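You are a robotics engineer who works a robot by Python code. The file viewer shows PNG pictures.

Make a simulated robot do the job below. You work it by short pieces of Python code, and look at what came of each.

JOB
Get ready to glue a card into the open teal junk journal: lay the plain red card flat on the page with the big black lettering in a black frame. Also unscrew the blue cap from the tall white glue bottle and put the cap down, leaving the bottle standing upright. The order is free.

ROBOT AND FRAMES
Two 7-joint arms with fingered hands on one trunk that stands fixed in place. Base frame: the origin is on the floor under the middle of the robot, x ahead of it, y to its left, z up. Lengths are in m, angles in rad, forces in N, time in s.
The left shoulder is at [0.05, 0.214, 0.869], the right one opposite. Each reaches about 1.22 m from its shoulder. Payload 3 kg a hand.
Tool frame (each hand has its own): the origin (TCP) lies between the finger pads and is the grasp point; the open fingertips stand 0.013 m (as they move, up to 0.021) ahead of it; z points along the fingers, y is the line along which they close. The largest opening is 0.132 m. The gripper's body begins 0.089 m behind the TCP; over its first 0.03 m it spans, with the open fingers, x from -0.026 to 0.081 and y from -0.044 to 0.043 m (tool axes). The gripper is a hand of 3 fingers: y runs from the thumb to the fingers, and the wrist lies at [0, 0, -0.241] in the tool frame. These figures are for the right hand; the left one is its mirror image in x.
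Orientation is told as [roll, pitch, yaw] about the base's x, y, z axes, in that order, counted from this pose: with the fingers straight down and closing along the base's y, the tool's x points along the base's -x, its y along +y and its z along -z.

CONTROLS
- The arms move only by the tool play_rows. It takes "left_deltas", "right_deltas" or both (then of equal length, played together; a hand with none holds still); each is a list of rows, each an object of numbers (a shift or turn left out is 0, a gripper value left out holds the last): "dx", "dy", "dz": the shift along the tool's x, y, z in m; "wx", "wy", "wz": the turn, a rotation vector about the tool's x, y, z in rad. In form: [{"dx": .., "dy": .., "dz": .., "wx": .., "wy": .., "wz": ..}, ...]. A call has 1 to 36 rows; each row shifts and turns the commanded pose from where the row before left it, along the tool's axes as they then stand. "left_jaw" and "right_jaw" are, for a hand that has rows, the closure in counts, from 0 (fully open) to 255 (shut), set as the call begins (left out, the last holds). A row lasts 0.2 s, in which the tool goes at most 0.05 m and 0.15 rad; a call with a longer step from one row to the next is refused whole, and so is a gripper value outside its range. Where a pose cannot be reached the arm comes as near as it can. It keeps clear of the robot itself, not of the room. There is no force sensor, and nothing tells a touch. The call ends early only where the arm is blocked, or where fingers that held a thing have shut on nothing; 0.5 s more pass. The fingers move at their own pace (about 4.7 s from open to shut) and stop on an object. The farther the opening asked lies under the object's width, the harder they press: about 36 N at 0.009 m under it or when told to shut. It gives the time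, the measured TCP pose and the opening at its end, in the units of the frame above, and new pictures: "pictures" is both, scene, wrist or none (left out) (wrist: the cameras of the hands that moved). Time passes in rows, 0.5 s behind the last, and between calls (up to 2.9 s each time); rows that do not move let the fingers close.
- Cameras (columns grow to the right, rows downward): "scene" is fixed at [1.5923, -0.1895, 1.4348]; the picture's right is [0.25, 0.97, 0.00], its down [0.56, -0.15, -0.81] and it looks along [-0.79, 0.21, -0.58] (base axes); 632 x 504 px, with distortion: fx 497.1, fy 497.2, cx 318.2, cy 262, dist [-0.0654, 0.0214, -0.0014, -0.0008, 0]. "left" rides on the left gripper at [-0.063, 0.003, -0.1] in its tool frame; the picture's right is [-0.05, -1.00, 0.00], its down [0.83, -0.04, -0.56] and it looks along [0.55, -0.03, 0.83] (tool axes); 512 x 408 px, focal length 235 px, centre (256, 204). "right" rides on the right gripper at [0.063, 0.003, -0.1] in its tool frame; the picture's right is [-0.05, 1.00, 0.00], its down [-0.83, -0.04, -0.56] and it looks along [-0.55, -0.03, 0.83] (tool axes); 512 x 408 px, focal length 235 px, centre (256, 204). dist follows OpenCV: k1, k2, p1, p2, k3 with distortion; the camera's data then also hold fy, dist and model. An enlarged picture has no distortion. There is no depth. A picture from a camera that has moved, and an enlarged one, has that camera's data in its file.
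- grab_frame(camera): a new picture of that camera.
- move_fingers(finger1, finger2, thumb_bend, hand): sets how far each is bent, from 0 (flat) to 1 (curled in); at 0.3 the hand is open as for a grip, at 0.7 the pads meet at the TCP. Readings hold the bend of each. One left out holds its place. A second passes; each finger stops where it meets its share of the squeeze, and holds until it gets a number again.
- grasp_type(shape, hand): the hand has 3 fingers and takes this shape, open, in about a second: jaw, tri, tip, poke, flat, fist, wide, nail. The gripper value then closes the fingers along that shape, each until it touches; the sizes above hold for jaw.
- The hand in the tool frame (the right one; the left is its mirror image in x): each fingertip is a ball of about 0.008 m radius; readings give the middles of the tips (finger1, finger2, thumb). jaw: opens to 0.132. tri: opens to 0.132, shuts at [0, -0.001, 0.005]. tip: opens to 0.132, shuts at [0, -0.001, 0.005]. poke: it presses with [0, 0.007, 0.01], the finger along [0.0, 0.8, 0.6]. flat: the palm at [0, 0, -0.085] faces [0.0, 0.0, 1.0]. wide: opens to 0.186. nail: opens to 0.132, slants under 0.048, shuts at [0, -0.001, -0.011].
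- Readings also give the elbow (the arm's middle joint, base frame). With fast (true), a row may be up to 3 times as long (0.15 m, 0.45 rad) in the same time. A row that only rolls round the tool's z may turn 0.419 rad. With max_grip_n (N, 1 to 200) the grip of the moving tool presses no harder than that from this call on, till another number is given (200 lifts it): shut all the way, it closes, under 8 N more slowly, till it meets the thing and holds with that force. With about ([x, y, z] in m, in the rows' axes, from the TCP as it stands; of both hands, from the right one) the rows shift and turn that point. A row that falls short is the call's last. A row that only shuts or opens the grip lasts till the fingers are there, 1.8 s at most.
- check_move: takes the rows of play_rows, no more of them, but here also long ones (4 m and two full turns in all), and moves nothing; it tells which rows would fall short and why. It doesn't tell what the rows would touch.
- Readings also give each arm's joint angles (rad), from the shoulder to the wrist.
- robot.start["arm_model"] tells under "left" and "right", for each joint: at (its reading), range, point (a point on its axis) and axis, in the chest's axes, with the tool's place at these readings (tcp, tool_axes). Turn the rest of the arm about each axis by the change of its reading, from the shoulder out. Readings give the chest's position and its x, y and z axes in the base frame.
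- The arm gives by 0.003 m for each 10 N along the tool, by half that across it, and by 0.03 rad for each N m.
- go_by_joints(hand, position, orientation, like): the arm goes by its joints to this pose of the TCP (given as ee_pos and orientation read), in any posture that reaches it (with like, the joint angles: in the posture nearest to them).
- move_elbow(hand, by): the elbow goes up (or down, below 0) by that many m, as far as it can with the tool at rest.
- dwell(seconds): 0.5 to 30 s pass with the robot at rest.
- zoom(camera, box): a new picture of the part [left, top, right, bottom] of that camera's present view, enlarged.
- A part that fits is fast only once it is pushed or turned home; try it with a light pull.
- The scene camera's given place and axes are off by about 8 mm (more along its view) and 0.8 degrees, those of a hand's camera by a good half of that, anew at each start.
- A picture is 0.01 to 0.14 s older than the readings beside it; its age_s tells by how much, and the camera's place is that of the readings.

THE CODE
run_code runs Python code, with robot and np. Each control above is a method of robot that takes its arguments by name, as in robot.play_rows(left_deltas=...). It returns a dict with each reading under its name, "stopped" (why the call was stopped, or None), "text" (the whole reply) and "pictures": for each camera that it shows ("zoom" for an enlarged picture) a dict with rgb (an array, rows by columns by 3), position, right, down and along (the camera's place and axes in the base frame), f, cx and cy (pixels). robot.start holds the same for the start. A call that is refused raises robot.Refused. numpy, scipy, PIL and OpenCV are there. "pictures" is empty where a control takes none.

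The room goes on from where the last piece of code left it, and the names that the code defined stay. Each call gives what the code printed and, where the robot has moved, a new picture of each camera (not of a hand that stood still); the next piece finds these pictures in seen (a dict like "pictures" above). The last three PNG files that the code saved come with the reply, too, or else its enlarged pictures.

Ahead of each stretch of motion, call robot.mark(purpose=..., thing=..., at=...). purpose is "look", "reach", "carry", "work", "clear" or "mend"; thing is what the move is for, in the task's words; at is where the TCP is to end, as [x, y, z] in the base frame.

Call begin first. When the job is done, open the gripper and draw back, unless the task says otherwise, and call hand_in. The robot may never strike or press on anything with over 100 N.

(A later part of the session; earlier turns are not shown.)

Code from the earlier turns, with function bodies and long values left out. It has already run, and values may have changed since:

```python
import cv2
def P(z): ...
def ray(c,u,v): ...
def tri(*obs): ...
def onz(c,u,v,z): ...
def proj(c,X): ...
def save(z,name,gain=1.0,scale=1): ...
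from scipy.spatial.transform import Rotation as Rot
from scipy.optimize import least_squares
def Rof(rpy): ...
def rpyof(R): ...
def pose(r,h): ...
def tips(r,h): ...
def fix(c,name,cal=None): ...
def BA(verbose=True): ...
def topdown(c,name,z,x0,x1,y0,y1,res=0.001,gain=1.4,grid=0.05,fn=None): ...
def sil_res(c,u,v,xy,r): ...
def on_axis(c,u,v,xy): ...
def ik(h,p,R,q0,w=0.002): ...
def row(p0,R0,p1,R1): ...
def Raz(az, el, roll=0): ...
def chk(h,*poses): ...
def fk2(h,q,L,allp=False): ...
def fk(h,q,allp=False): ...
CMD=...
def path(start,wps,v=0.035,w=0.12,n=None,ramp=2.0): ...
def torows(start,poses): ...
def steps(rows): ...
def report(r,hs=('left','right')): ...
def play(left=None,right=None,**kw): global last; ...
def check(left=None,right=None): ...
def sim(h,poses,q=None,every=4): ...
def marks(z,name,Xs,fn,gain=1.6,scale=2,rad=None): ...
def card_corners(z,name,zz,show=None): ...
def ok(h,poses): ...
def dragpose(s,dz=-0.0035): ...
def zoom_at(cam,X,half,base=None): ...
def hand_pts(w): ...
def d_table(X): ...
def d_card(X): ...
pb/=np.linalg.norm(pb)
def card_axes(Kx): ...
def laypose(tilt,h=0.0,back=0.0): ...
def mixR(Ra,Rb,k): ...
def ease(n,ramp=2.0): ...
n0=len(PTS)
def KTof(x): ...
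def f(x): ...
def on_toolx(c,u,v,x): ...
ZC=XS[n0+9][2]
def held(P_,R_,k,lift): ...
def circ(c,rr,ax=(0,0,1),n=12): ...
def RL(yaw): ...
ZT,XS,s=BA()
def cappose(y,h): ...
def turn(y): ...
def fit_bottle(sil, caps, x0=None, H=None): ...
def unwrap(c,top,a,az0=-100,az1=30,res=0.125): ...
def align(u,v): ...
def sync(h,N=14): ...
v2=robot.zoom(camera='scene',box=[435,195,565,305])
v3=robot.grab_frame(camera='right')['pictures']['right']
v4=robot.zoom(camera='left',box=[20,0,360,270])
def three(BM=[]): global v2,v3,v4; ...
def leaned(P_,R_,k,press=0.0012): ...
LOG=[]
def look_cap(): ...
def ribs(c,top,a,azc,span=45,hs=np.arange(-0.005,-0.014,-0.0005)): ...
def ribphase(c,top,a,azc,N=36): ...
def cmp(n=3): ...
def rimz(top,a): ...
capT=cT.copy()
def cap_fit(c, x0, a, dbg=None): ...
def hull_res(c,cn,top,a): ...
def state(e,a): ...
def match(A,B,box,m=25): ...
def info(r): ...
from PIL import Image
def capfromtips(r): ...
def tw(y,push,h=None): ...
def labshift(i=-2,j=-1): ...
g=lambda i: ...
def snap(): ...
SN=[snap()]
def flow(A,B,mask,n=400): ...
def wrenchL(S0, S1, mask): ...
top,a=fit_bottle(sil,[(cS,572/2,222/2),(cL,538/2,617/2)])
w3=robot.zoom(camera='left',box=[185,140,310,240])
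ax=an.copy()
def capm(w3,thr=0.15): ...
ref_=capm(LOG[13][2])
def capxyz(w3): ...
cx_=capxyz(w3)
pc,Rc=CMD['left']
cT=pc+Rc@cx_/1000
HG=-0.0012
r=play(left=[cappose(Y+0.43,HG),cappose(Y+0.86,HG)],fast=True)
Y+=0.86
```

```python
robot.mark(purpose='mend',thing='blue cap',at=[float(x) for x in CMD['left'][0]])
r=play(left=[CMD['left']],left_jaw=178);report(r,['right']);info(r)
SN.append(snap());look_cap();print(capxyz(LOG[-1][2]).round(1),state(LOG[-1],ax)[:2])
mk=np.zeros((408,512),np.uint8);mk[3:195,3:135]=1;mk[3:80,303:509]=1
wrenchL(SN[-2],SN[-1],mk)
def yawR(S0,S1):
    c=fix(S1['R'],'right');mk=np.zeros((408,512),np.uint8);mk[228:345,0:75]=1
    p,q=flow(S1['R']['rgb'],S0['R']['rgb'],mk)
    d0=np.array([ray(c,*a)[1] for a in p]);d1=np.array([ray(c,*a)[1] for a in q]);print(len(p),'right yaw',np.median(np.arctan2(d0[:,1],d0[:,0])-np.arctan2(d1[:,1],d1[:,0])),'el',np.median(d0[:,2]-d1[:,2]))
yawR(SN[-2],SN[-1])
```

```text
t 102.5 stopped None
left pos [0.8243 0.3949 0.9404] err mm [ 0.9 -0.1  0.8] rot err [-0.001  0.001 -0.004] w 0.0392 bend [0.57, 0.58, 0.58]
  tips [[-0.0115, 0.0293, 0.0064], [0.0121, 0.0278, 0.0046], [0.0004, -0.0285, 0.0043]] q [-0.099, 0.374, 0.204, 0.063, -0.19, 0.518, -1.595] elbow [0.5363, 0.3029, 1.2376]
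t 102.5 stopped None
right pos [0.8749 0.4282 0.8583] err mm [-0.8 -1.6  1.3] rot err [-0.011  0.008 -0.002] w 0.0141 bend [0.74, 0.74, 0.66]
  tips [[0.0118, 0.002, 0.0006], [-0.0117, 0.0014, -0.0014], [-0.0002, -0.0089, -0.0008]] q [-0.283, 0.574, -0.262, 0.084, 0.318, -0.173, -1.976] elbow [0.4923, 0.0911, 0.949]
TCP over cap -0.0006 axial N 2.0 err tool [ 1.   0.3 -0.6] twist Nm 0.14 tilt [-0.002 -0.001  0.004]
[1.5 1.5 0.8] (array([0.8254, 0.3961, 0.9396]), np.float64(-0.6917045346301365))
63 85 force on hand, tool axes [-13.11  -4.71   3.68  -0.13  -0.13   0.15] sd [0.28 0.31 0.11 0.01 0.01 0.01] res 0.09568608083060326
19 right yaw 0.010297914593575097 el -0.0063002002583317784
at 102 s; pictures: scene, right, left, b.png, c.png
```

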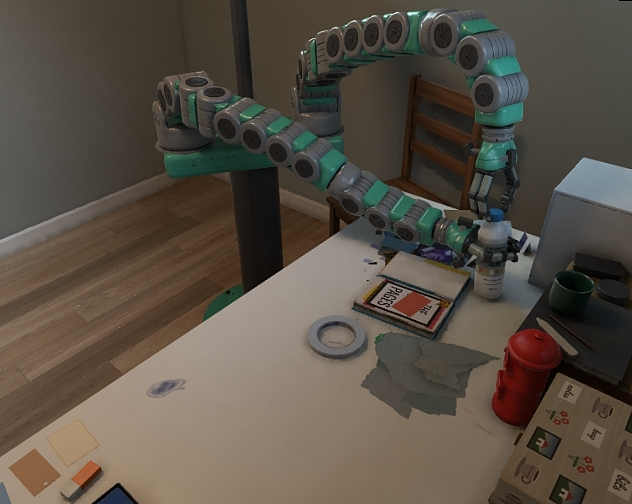

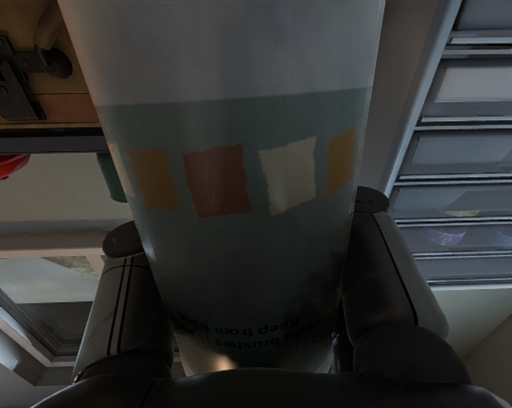

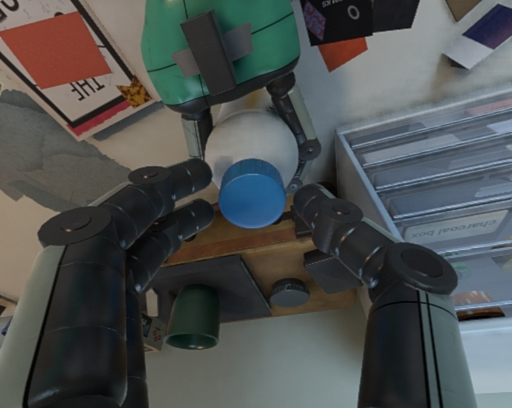

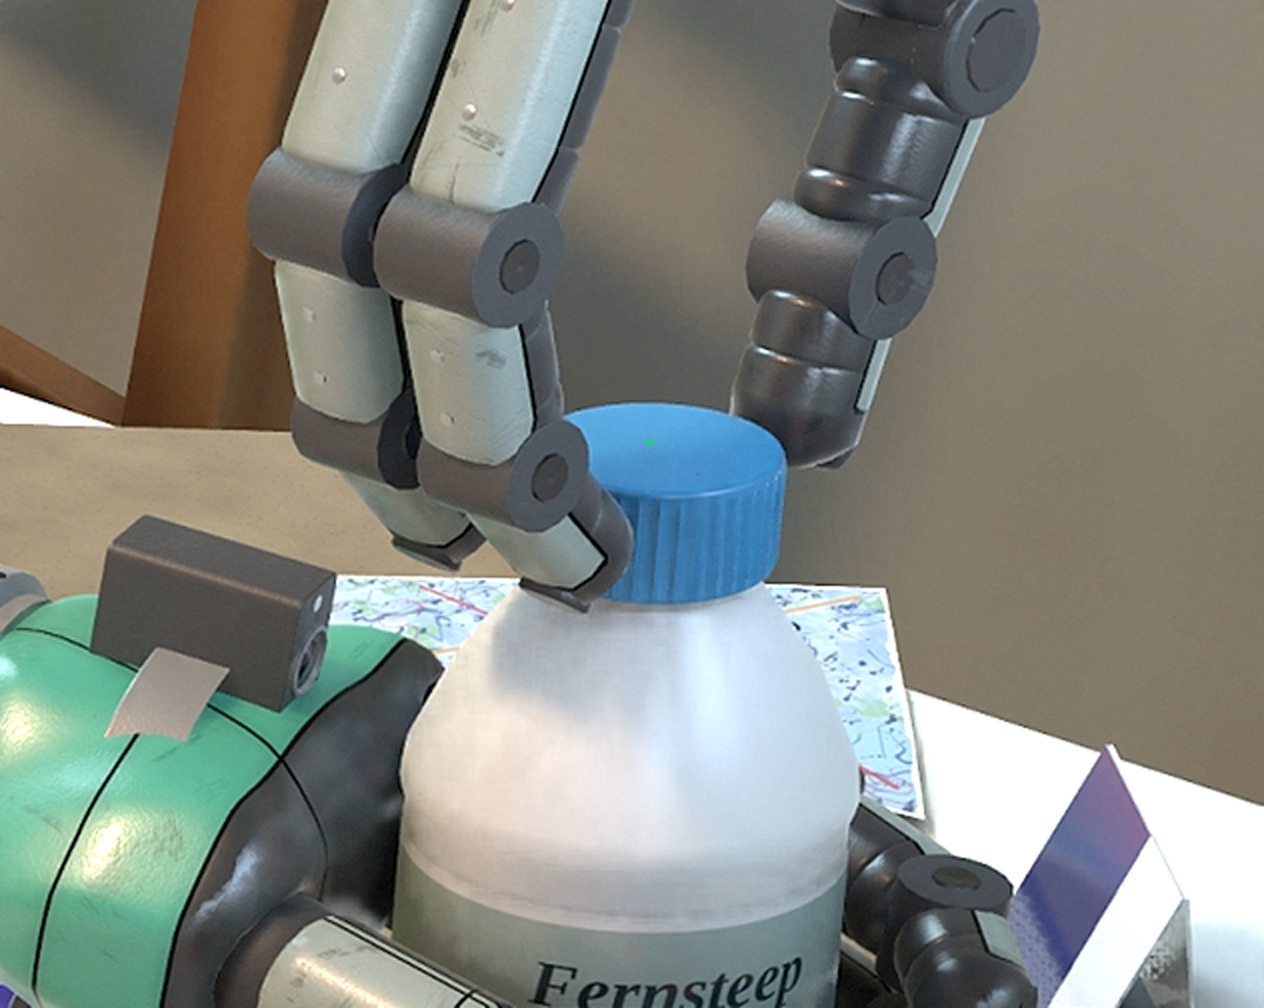

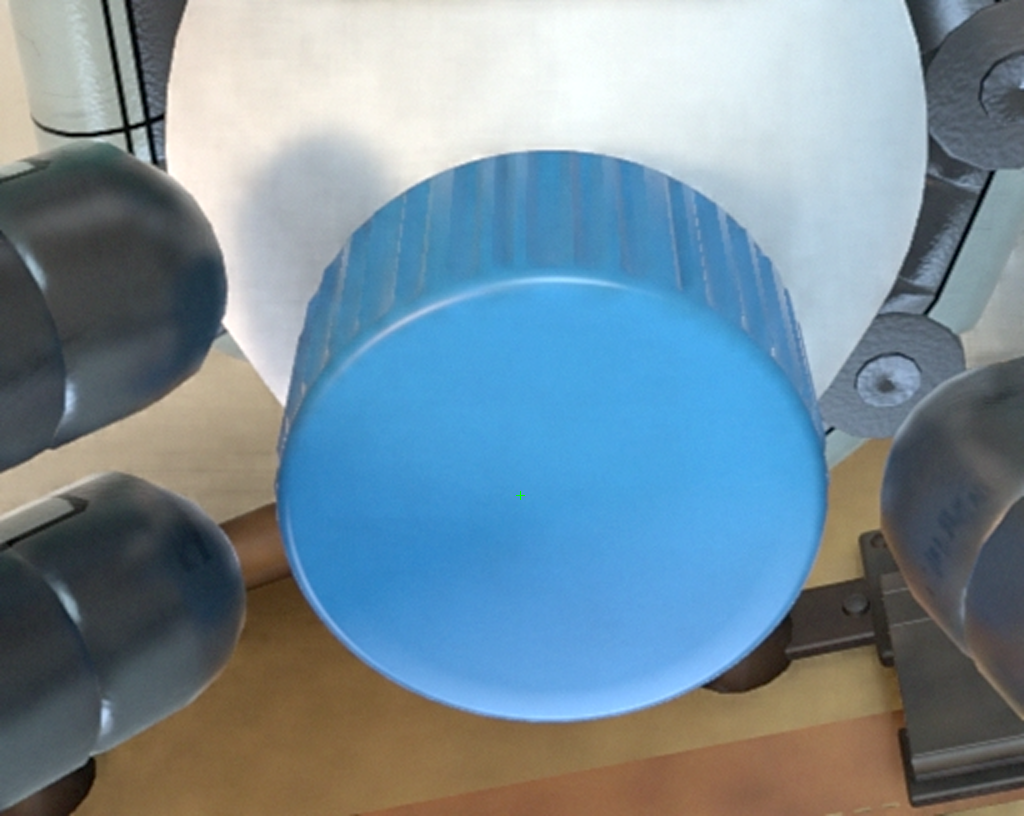

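```python
A=P(LOG[11][1]);B=P(LOG[-1][1]);C0=P(LOG[0][1])
for nm,Z in (('now',B),('73.1',C0),('100.1',P(LOG[-3][1]))):
    print(nm,'cap far rim',match(A['rgb'],Z['rgb'],(305,195,345,207),12).round(2),'cap lower edge',match(A['rgb'],Z['rgb'],(325,292,360,304),12).round(2),'label edge',match(A['rgb'],Z['rgb'],(250,452,380,474),12).round(2),'text',match(A['rgb'],Z['rgb'],(275,474,375,494),9).round(2),'shoulder L',match(A['rgb'],Z['rgb'],(205,310,255,360),12).round(2))
save({'rgb':np.vstack([Z['rgb'][190:320,240:410] for Z in (A,P(LOG[-3][1]),P(LOG[-2][1]),B)])},'a.png',2.0,3.5)
save({'rgb':np.hstack([Z['rgb'][190:504,190:440] for Z in (A,B)])},'b.png',1.8,3)
```

```text
now cap far rim [-1.19  0.19] cap lower edge [2.19 0.69] label edge [1.56 0.44] text [-1.44  0.19] shoulder L [-2.44  0.31]
73.1 cap far rim [-9.69 -4.69] cap lower edge [-8.56 -3.44] label edge [-2.69 -5.31] text [-9.31 -4.94] shoulder L [-9.56 -9.44]
100.1 cap far rim [-3.44 -1.44] cap lower edge [-3.56 -2.31] label edge [-4.44 -1.81] text [-1.06 -1.81] shoulder L [-2.31 -1.69]
at 102 s; pictures: a.png, b.png
```

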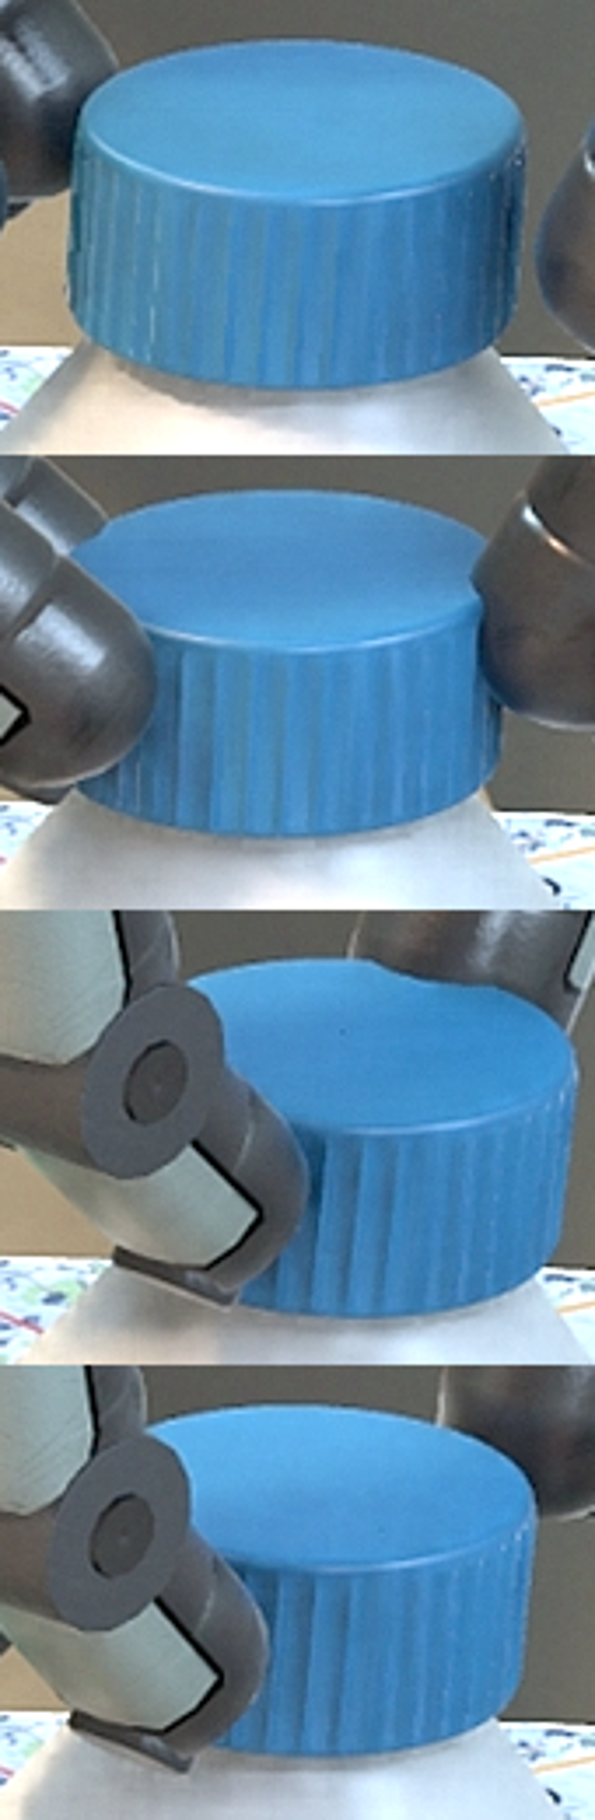

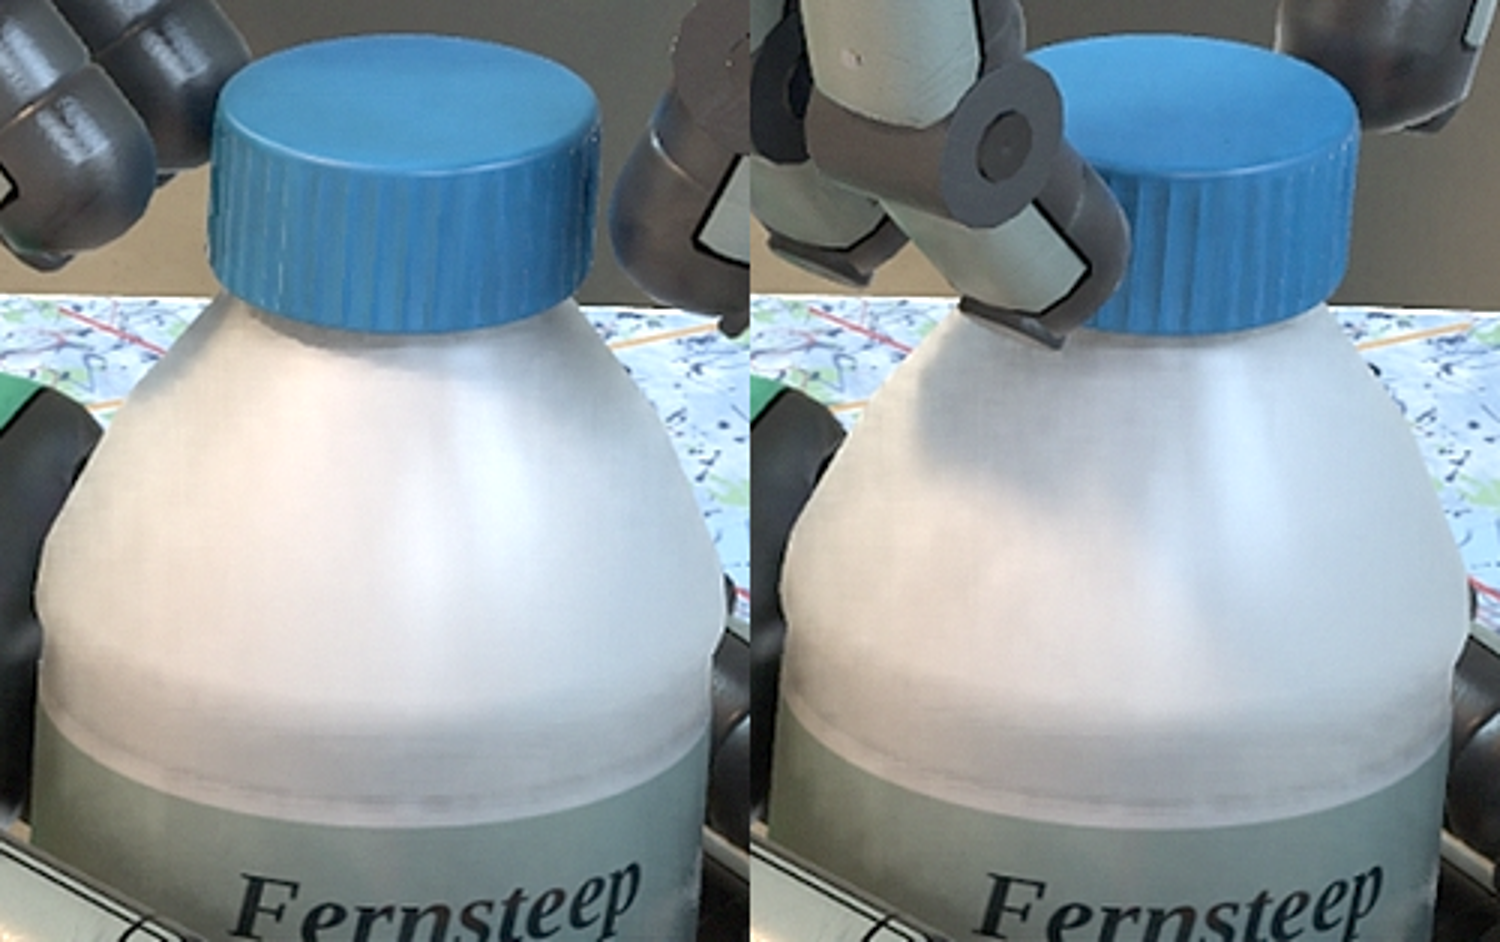

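```python
def capX(e):
    rr,w1,w3=e;cL=fix(w3,'left');p,R=pose(rr,'left');a_=-R[:,2];o=capm(w3)
    def f(x):
        t=np.array(circ(x-0.0012*a_,0.0168,a_,360));b=np.array(circ(x-0.0163*a_,0.0168,a_,360));ut=proj(cL,t);ub=proj(cL,b)
        return [ub[1].min()-o[0,1],ut[1].max()-o[1,1],(ub[0].min()+ub[0].max()+ut[0].min()+ut[0].max())/4-o[:,0].mean()]
    return cL,least_squares(f,p,x_scale=0.001,diff_step=1e-5).x,a_
def topface(e):
    c,X,a_=capX(e);e1=np.array([1.,0,0]);e1-=a_*(a_@e1);e1/=np.linalg.norm(e1);g=np.cross(a_,e1)
    s=np.arange(-0.016,0.016,0.0001);Q=X+s[None,:,None]*e1-s[:,None,None]*g;uv=proj(c,Q)
    U=cv2.remap(np.ascontiguousarray(c['rgb']),uv[0].astype(np.float32)-.5,uv[1].astype(np.float32)-.5,cv2.INTER_CUBIC).astype(np.float32)
    gr=U.sum(-1);hp=cv2.GaussianBlur(gr,(0,0),2.0)-cv2.GaussianBlur(gr,(0,0),10)
    d=c['position']-X;d-=a_*(a_@d);azc=np.degrees(np.arctan2(d@g,d@e1))%360
    S=ribs(c,X,a_,170,100,np.arange(-0.0005,-0.0165,-0.0002))[:,:1999].copy();th=np.arange(70,270,0.1)[:1999];S[:,np.abs(th-azc)>60]=0
    return np.clip(128+hp*40,0,255).astype(np.uint8),S
ids=[11,13,15,16,17,18];TF=[topface(LOG[i]) for i in ids]
Image.fromarray(np.vstack([np.hstack([t[0] for t in TF[:3]]),np.hstack([t[0] for t in TF[3:]])])).resize((1440,960)).save('a.png')
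S=np.vstack([t[1] for t in TF]);S[::80,::100]=255;S[1::80,::100]=255;S[2::80,::100]=255
save({'rgb':S[:,300:1900]},'b.png',2.3,1.0)
```

```text
at 102 s; pictures: a.png, b.png
```

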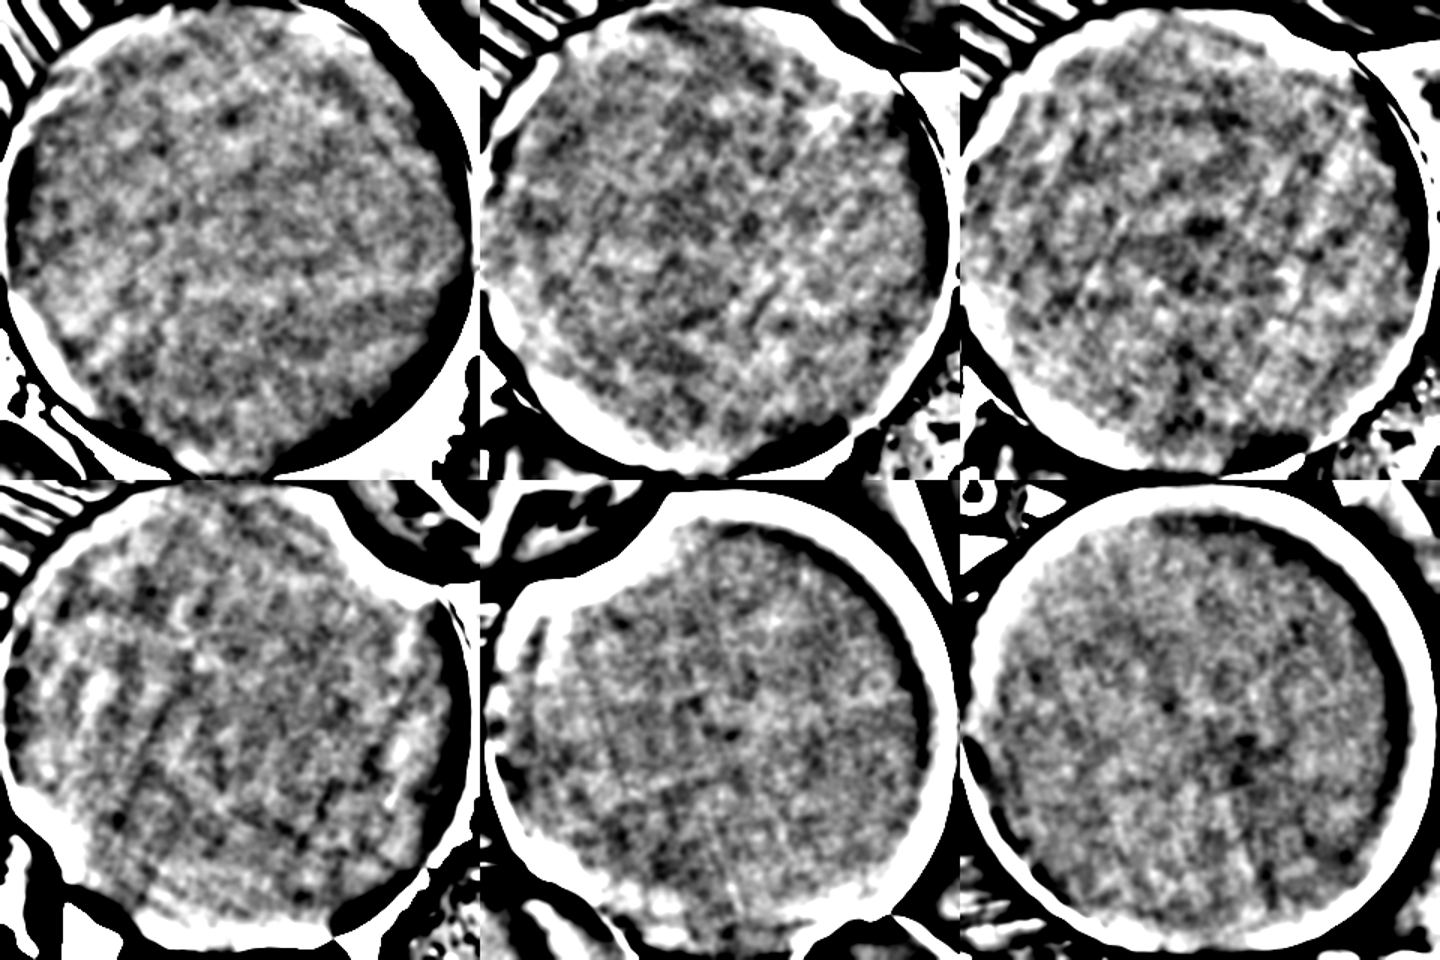

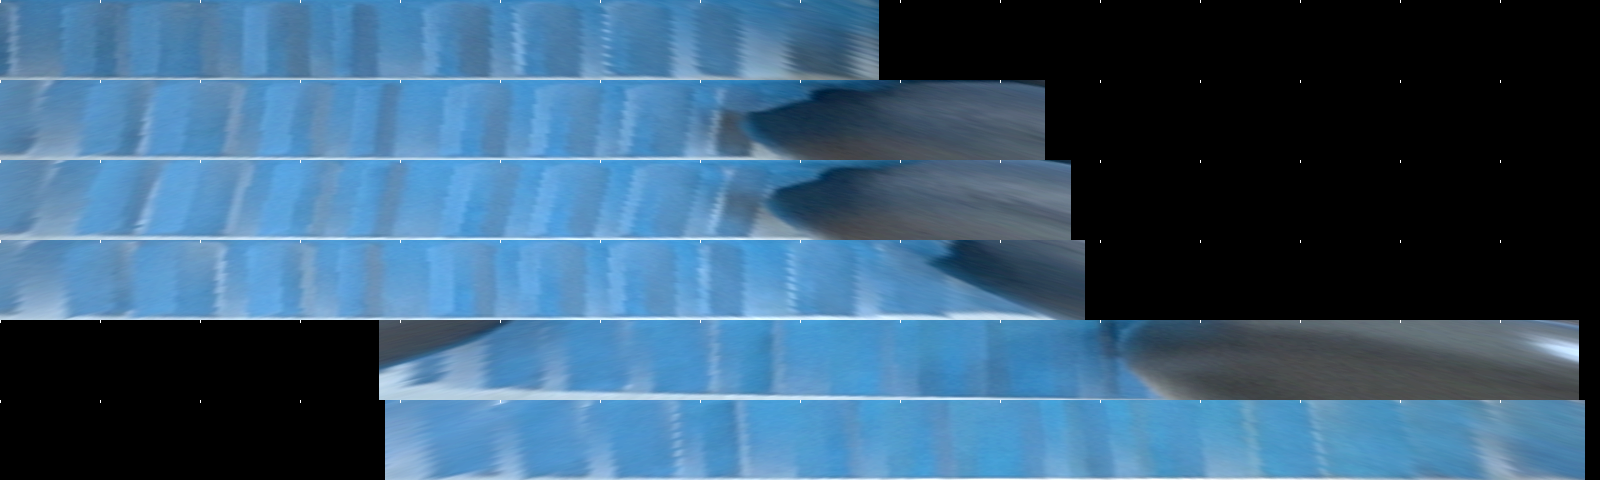

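```python
def contour(w3,thr=0.15):
    im=cv2.GaussianBlur(P(w3)['rgb'].astype(np.float32),(0,0),0.8);bl=(im[...,2]-im[...,0])/(im.sum(-1)+30)
    core=cv2.morphologyEx((bl>thr).astype(np.uint8),cv2.MORPH_CLOSE,np.ones((7,7),np.uint8))
    core=cv2.dilate(cv2.morphologyEx(core,cv2.MORPH_OPEN,cv2.getStructuringElement(cv2.MORPH_ELLIPSE,(81,81))),np.ones((7,7),np.uint8))
    m=cv2.resize(bl*core,None,fx=4,fy=4,interpolation=cv2.INTER_LINEAR)>0.11
    return (max(cv2.findContours(m.astype(np.uint8),cv2.RETR_EXTERNAL,cv2.CHAIN_APPROX_NONE)[0],key=cv2.contourArea)[::8,0]+.5)/4
def fitcap(w3,rr,H=None,a0=None):
    c=fix(w3,'left');p,R=pose(rr,'left');cn=contour(w3);a0=-R[:,2] if a0 is None else a0
    def un(x):
        a_=a0+R[:,0]*x[3]+R[:,1]*x[4];return p+x[:3]*0.001,a_/np.linalg.norm(a_),(H or 0.0163+x[5]*0.001)
    def f(x):
        X,a_,h=un(x);Q=np.array(circ(X-0.0002*a_,0.0160,a_,120)+circ(X-0.0012*a_,0.0168,a_,120)+circ(X-0.002*a_,0.017,a_,120)+circ(X-(h-0.0005)*a_,0.017,a_,120)+circ(X-h*a_,0.0168,a_,120))
        hl=cv2.convexHull(proj(c,Q).T.astype(np.float32))
        return np.r_[[cv2.pointPolygonTest(hl,(float(u),float(v)),True) for u,v in cn],x[3]*30,x[5]*0.01]
    s=least_squares(lambda y:f(y-1),np.ones(6),loss='soft_l1',f_scale=0.5,diff_step=2e-3)
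    s=least_squares(lambda y:f(y-10+s.x-1),np.ones(6)*10,loss='cauchy',f_scale=0.5,diff_step=3e-4).x-10+s.x-1
    return (c,)+un(s)+(np.median(np.abs(f(s))),)
FR=[(LOG[11][2],LOG[11][0]),(w3,SN[1]['r']),(LOG[16][2],LOG[16][0]),(LOG[17][2],LOG[17][0]),(LOG[18][2],LOG[18][0])]
SS=[]
for z_,rr in FR:
    c,X,a_,h,e=fitcap(z_,rr);d=c['position']-X;d-=a_*(a_@d);azc=np.degrees(np.arctan2(d[1],d[0]))%360;print(rr['time_s'],X,a_,round(h,4),round(e,2),azc)
    S=ribs(c,X,a_,170,110,np.arange(-0.0005,-0.0165,-0.00015))[:,:2199].copy();th=np.arange(60,280,0.1)[:2199];S[:,np.abs(th-azc)>72]=0;S[:6,::100]=255;SS.append(S)
save({'rgb':np.vstack(SS)},'b.png',2.2,0.9)
```

```text
92.0 [0.8252 0.3944 0.9403] [-0.1736 -0.0435  0.9839] 0.0176 0.22 127.00666446631158
98.0 [0.8238 0.3924 0.9404] [-0.1782 -0.0622  0.982 ] 0.0178 0.3 149.35200958541108
100.1 [0.8237 0.3933 0.9414] [-0.1737 -0.0372  0.9841] 0.0171 0.36 149.9757740871022
101.0 [0.8214 0.3938 0.9412] [-0.7779 -0.0758  0.6238] 0.024 1.7 306.15228570611896
102.5 [0.825  0.3962 0.9412] [-0.1154 -0.0231  0.993 ] 0.017 0.27 200.2548276630949
at 102 s; pictures: b.png
```

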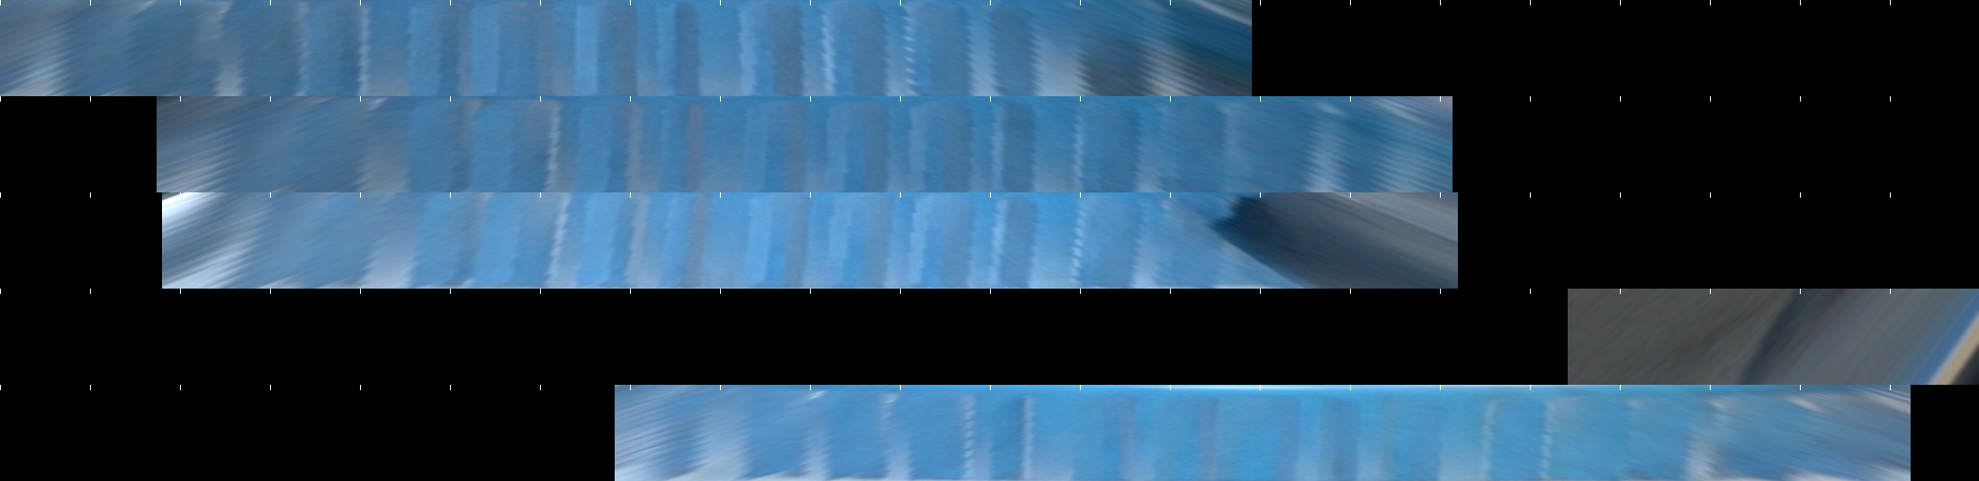

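```python
def edges_bottle(Z):
    g=cv2.GaussianBlur(Z['rgb'].astype(np.float32),(0,0),0.8);return g
def unw2(e,X,a_):
    c=fix(e[1],'scene');e1=np.array([1.,0,0]);e1-=a_*(a_@e1);e1/=np.linalg.norm(e1);g=np.cross(a_,e1);th=np.radians(np.arange(-100,35,0.1));out=[]
    for hs,rr in ((np.arange(0.001,-0.019,-0.00015),0.017),(np.arange(-0.056,-0.078,-0.0003),0.0312)):
        Q=X+hs[:,None,None]*a_+rr*(np.cos(th)[None,:,None]*e1+np.sin(th)[None,:,None]*g);uv=proj(c,Q)
        out.append(cv2.remap(np.ascontiguousarray(c['rgb']),uv[0].astype(np.float32)-.5,uv[1].astype(np.float32)-.5,cv2.INTER_CUBIC))
    return out
Bavg=np.mean([P(zoom_at('scene',capT-[0,0,0.012],42))['rgb'].astype(np.float32) for i in range(6)],0)
def col(Z,v,u0,u1):
    g=cv2.GaussianBlur(Z.astype(np.float32),(0,0),1.0)[v-3:v+4].mean(0);d=np.abs(np.diff(g,axis=0)).sum(1)[u0:u1];i=d.argmax();i=min(max(i,1),len(d)-2)
    return round(u0+i+1+0.5*(d[i-1]-d[i+1])/(d[i-1]-2*d[i]+d[i+1]),1)
for nm,Z in (('92',P(LOG[11][1])['rgb']),('100.1',P(LOG[16][1])['rgb']),('now',Bavg)):
    print(nm,'cap right',[col(Z,v,380,399) for v in (240,250,260,270)],'body left',[col(Z,v,188,212) for v in (440,460,480,497)],'body right',[col(Z,v,415,437) for v in (410,420,430)])
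def prof(Z,u0):
    g=Z.astype(np.float32)[252:292,290:400].sum(-1);M=np.float32([[1,0.04,-0.8-(u0-390)],[0,1,0]]);g=cv2.warpAffine(g,M,(110,40),flags=cv2.INTER_CUBIC,borderMode=cv2.BORDER_REPLICATE)
    g=cv2.GaussianBlur(g,(1,0),sigmaX=0.01,sigmaY=3);g=g-cv2.GaussianBlur(g,(0,0),5);return cv2.resize(np.clip(128+g*14,0,255).astype(np.uint8),None,fx=12,fy=5,interpolation=cv2.INTER_CUBIC)
Image.fromarray(np.vstack([prof(Z,col(Z,268,378,399)) for Z in (P(LOG[11][1])['rgb'],P(LOG[16][1])['rgb'],Bavg)])).save('a.png')
```

```text
92 cap right [np.float64(390.0), np.float64(388.7), np.float64(387.6), np.float64(387.0)] body left [np.float64(201.2), np.float64(200.4), np.float64(203.4), np.float64(190.0)] body right [np.float64(427.6), np.float64(426.8), np.float64(426.8)]
100.1 cap right [np.float64(389.8), np.float64(384.8), np.float32(382.1), np.float64(383.1)] body left [np.float64(199.3), np.float64(198.7), np.float64(200.3), np.float64(193.5)] body right [np.float64(424.5), np.float64(423.9), np.float64(424.1)]
now cap right [np.float64(392.7), np.float64(391.8), np.float64(390.7), np.float64(389.7)] body left [np.float64(197.9), np.float64(196.4), np.float64(203.8), np.float32(190.2)] body right [np.float64(425.7), np.float64(423.8), np.float64(423.8)]
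at 102 s; pictures: a.png
```

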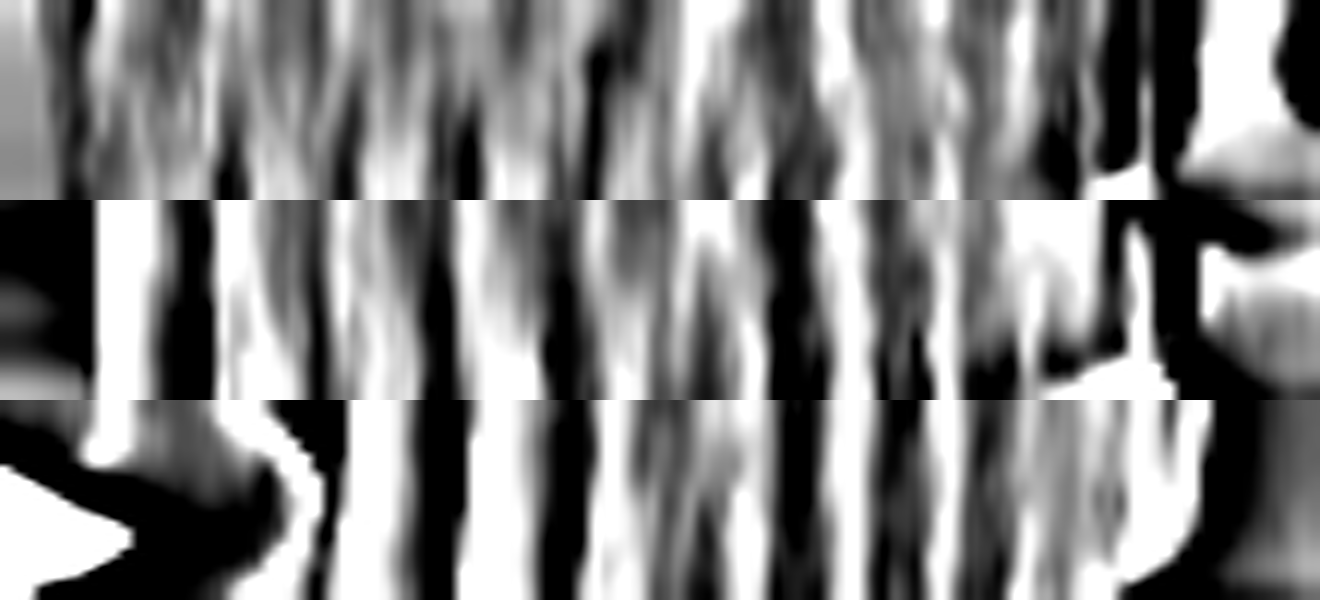

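```python
pc,Rc=CMD['left'];cT=pc+Rc@(capxyz(LOG[-1][2])+[0,0,1.8])/1000;print(cT)
three([cT])
```

```text
[0.8257 0.3941 0.9373]
at 102 s; pictures: b.png, c.png, a.png
```

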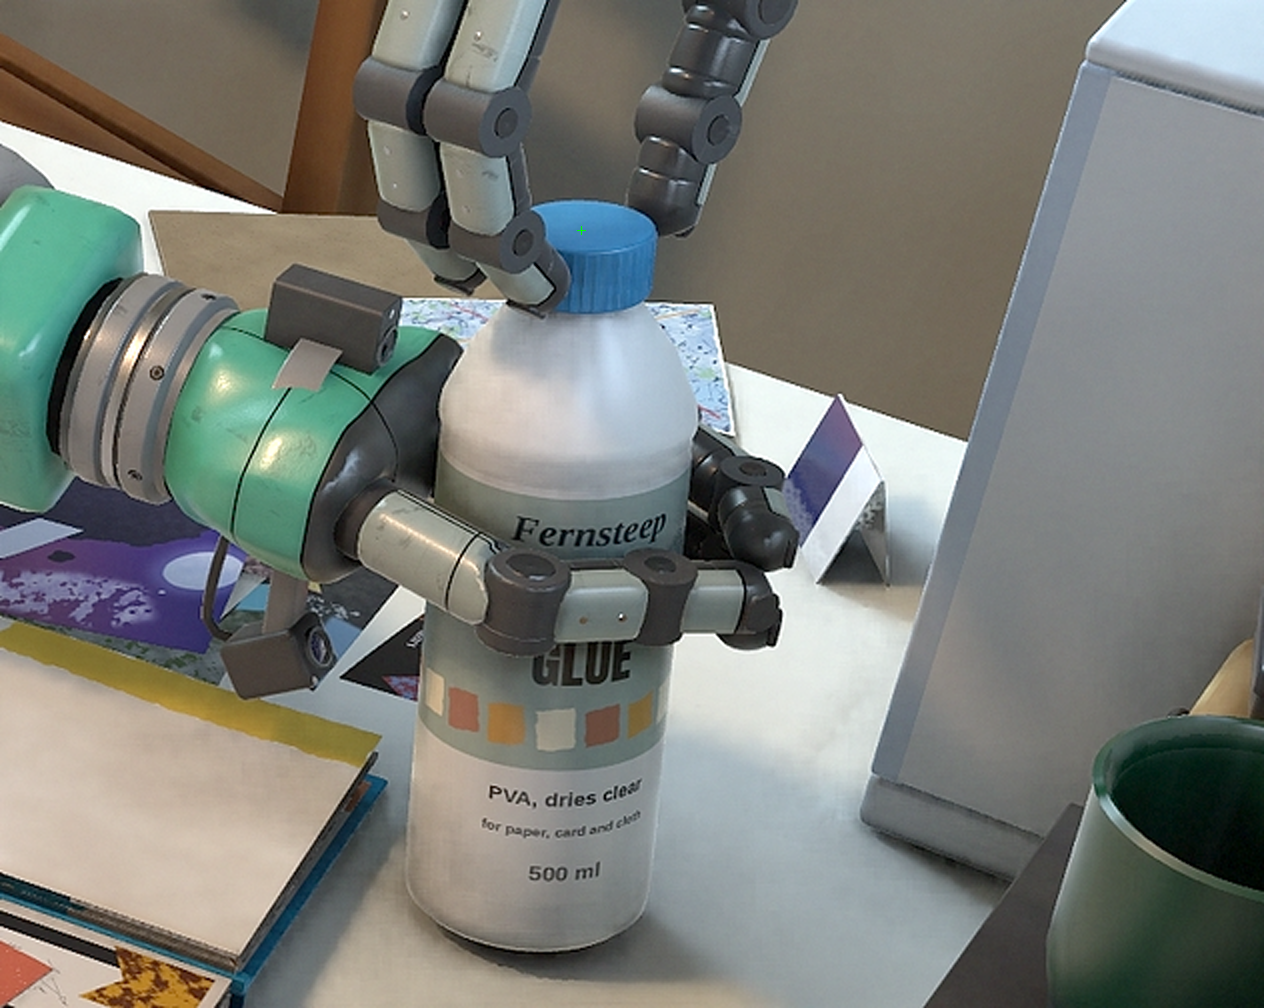

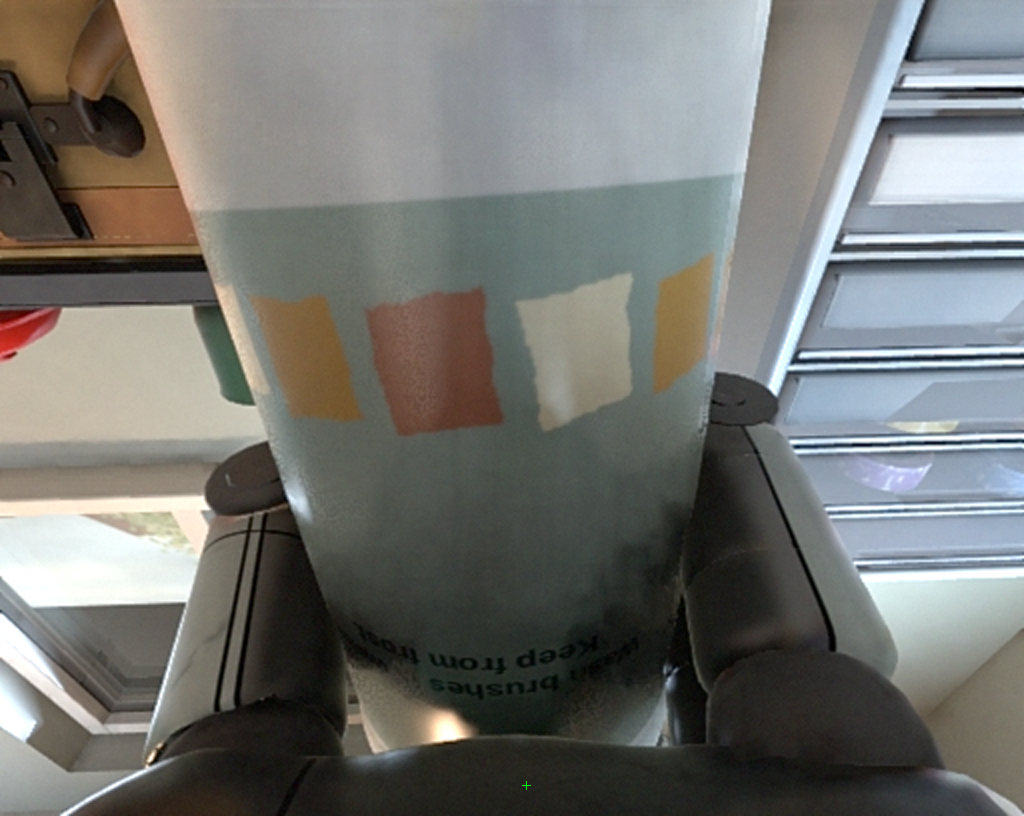

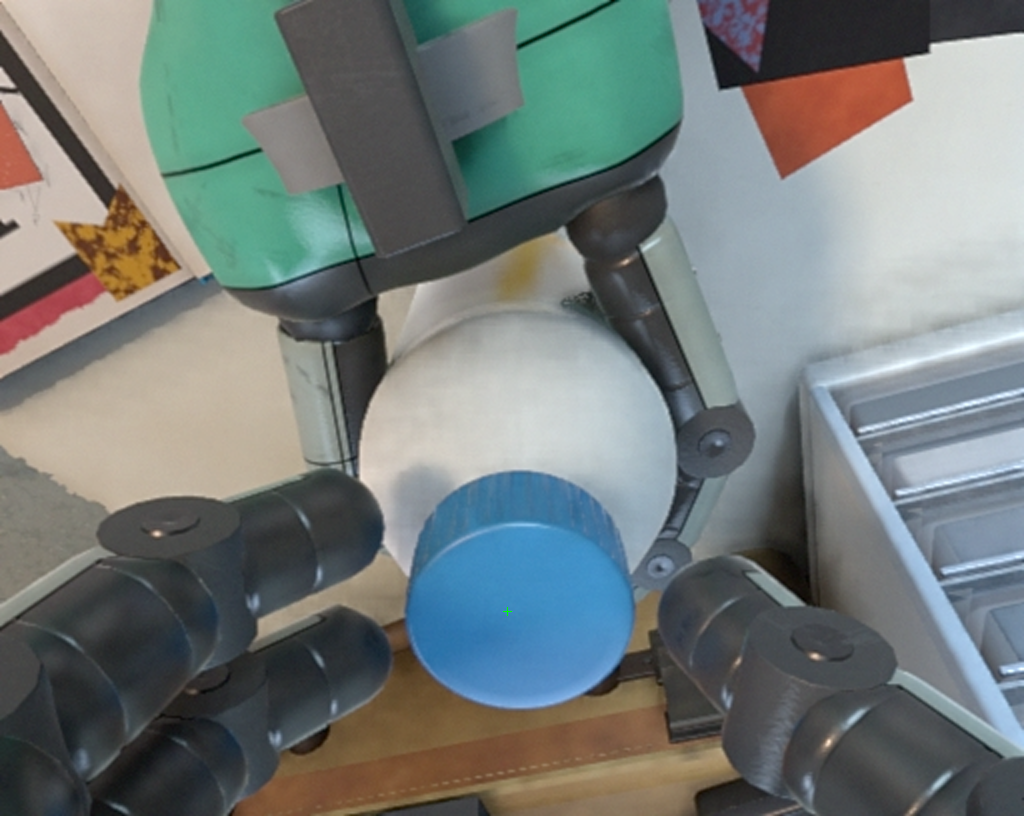

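```python
cS=fix(v2,'scene');cR=fix(v3,'right');cL=fix(v4,'left')
sil=[(cS,u/2,v/2) for u,v in ((438,470),(420,680),(412,780),(405,880))]+[(cS,u/2,v/2) for u,v in ((691,490),(670,680),(660,780),(649,890))]+[(cR,u/2,v/2) for u,v in ((116,10),(192,212),(265,400),(769,10),(746,175),(715,360))]
top,a=fit_bottle(sil,[(cS,585/2,225/2),(cL,521/2,610/2)])
print('foot to page edge',(top-(ZC-ZT)*a-XS[n0+8])@pb)
ax=a.copy();T=align(np.array([0,0,1.]),ax)
TH=np.array([0,-0.0224,0.004]);QO=np.array([-0.0025,-0.0191,0]);RXQ=Rot.from_rotvec([np.radians(2.5),0,0]).as_matrix()
def poseQ(y,h,d=np.zeros(3)):
    R=RL(y)@RXQ;return (cT+h*ax+RL(y)@QO-R@TH+d,R)
p1=poseQ(Y,0.013);ps=[(0.5*(pc+p1[0])+0.003*ax,mixR(Rc,p1[1],0.5)),p1]
check(left=ps+[poseQ(Y,-0.008),poseQ(Y+0.4,-0.008)])
```

```text
top [0.8245 0.396  0.9379] axis [-0.1533 -0.0297  0.9877] tilt 8.99 foot [0.8547 0.4019 0.7438] res [-0.3  0.3  0.4  0.3 -0.2 -0.5 -0.3 -0.2 -0.5 -0.8 -1.5 -0.3 -0.4 -1.2 -0.1  0.1  0.2 -0.1  0.1 -0.1]
foot to page edge 0.049425196501404096
[(4, np.float64(0.021), np.float64(0.4))]
every row is in reach
left fingertips at the last pose, as now bent (base frame): [[0.836, 0.36, 0.926], [0.854, 0.376, 0.93], [0.809, 0.413, 0.927]]
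at 102 s; pictures: scene
```

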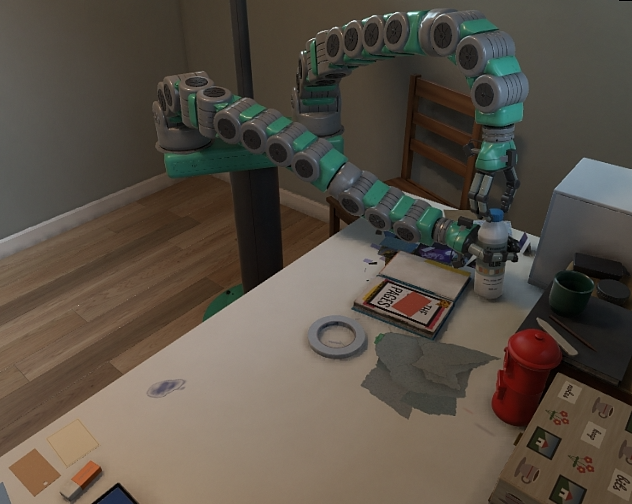

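```python
robot.mark(purpose='mend',thing='blue cap',at=[float(x) for x in poseQ(Y,0.005)[0]])
r=play(left=ps,left_jaw=188);info(r)
look_cap();cq=capxyz(LOG[-1][2]);print(cq.round(1),'want',(CMD['left'][1].T@(cT-CMD['left'][0])*1000).round(1));SN.append(snap())
```

```text
t 103.9 stopped None
left pos [0.8232 0.3908 0.954 ] err mm [1.4 1.2 1.2] rot err [0.004 0.001 0.001] w 0.0342 bend [0.59, 0.59, 0.6]
  tips [[-0.0123, 0.0252, 0.0054], [0.013, 0.0262, 0.0046], [-0.001, -0.0251, 0.0033]] q [-0.096, 0.386, 0.19, 0.035, -0.187, 0.552, -1.583] elbow [0.5425, 0.2919, 1.2331]
TCP over cap 0.0169 axial N 3.0 err tool [ 1.8 -0.7 -0.9] twist Nm 0.0 tilt [ 0.005 -0.     0.   ]
[ 2.5 -2.1 11.5] want [ 2.5 -2.8 16.2]
at 104 s; pictures: scene, left, b.png, c.png
```

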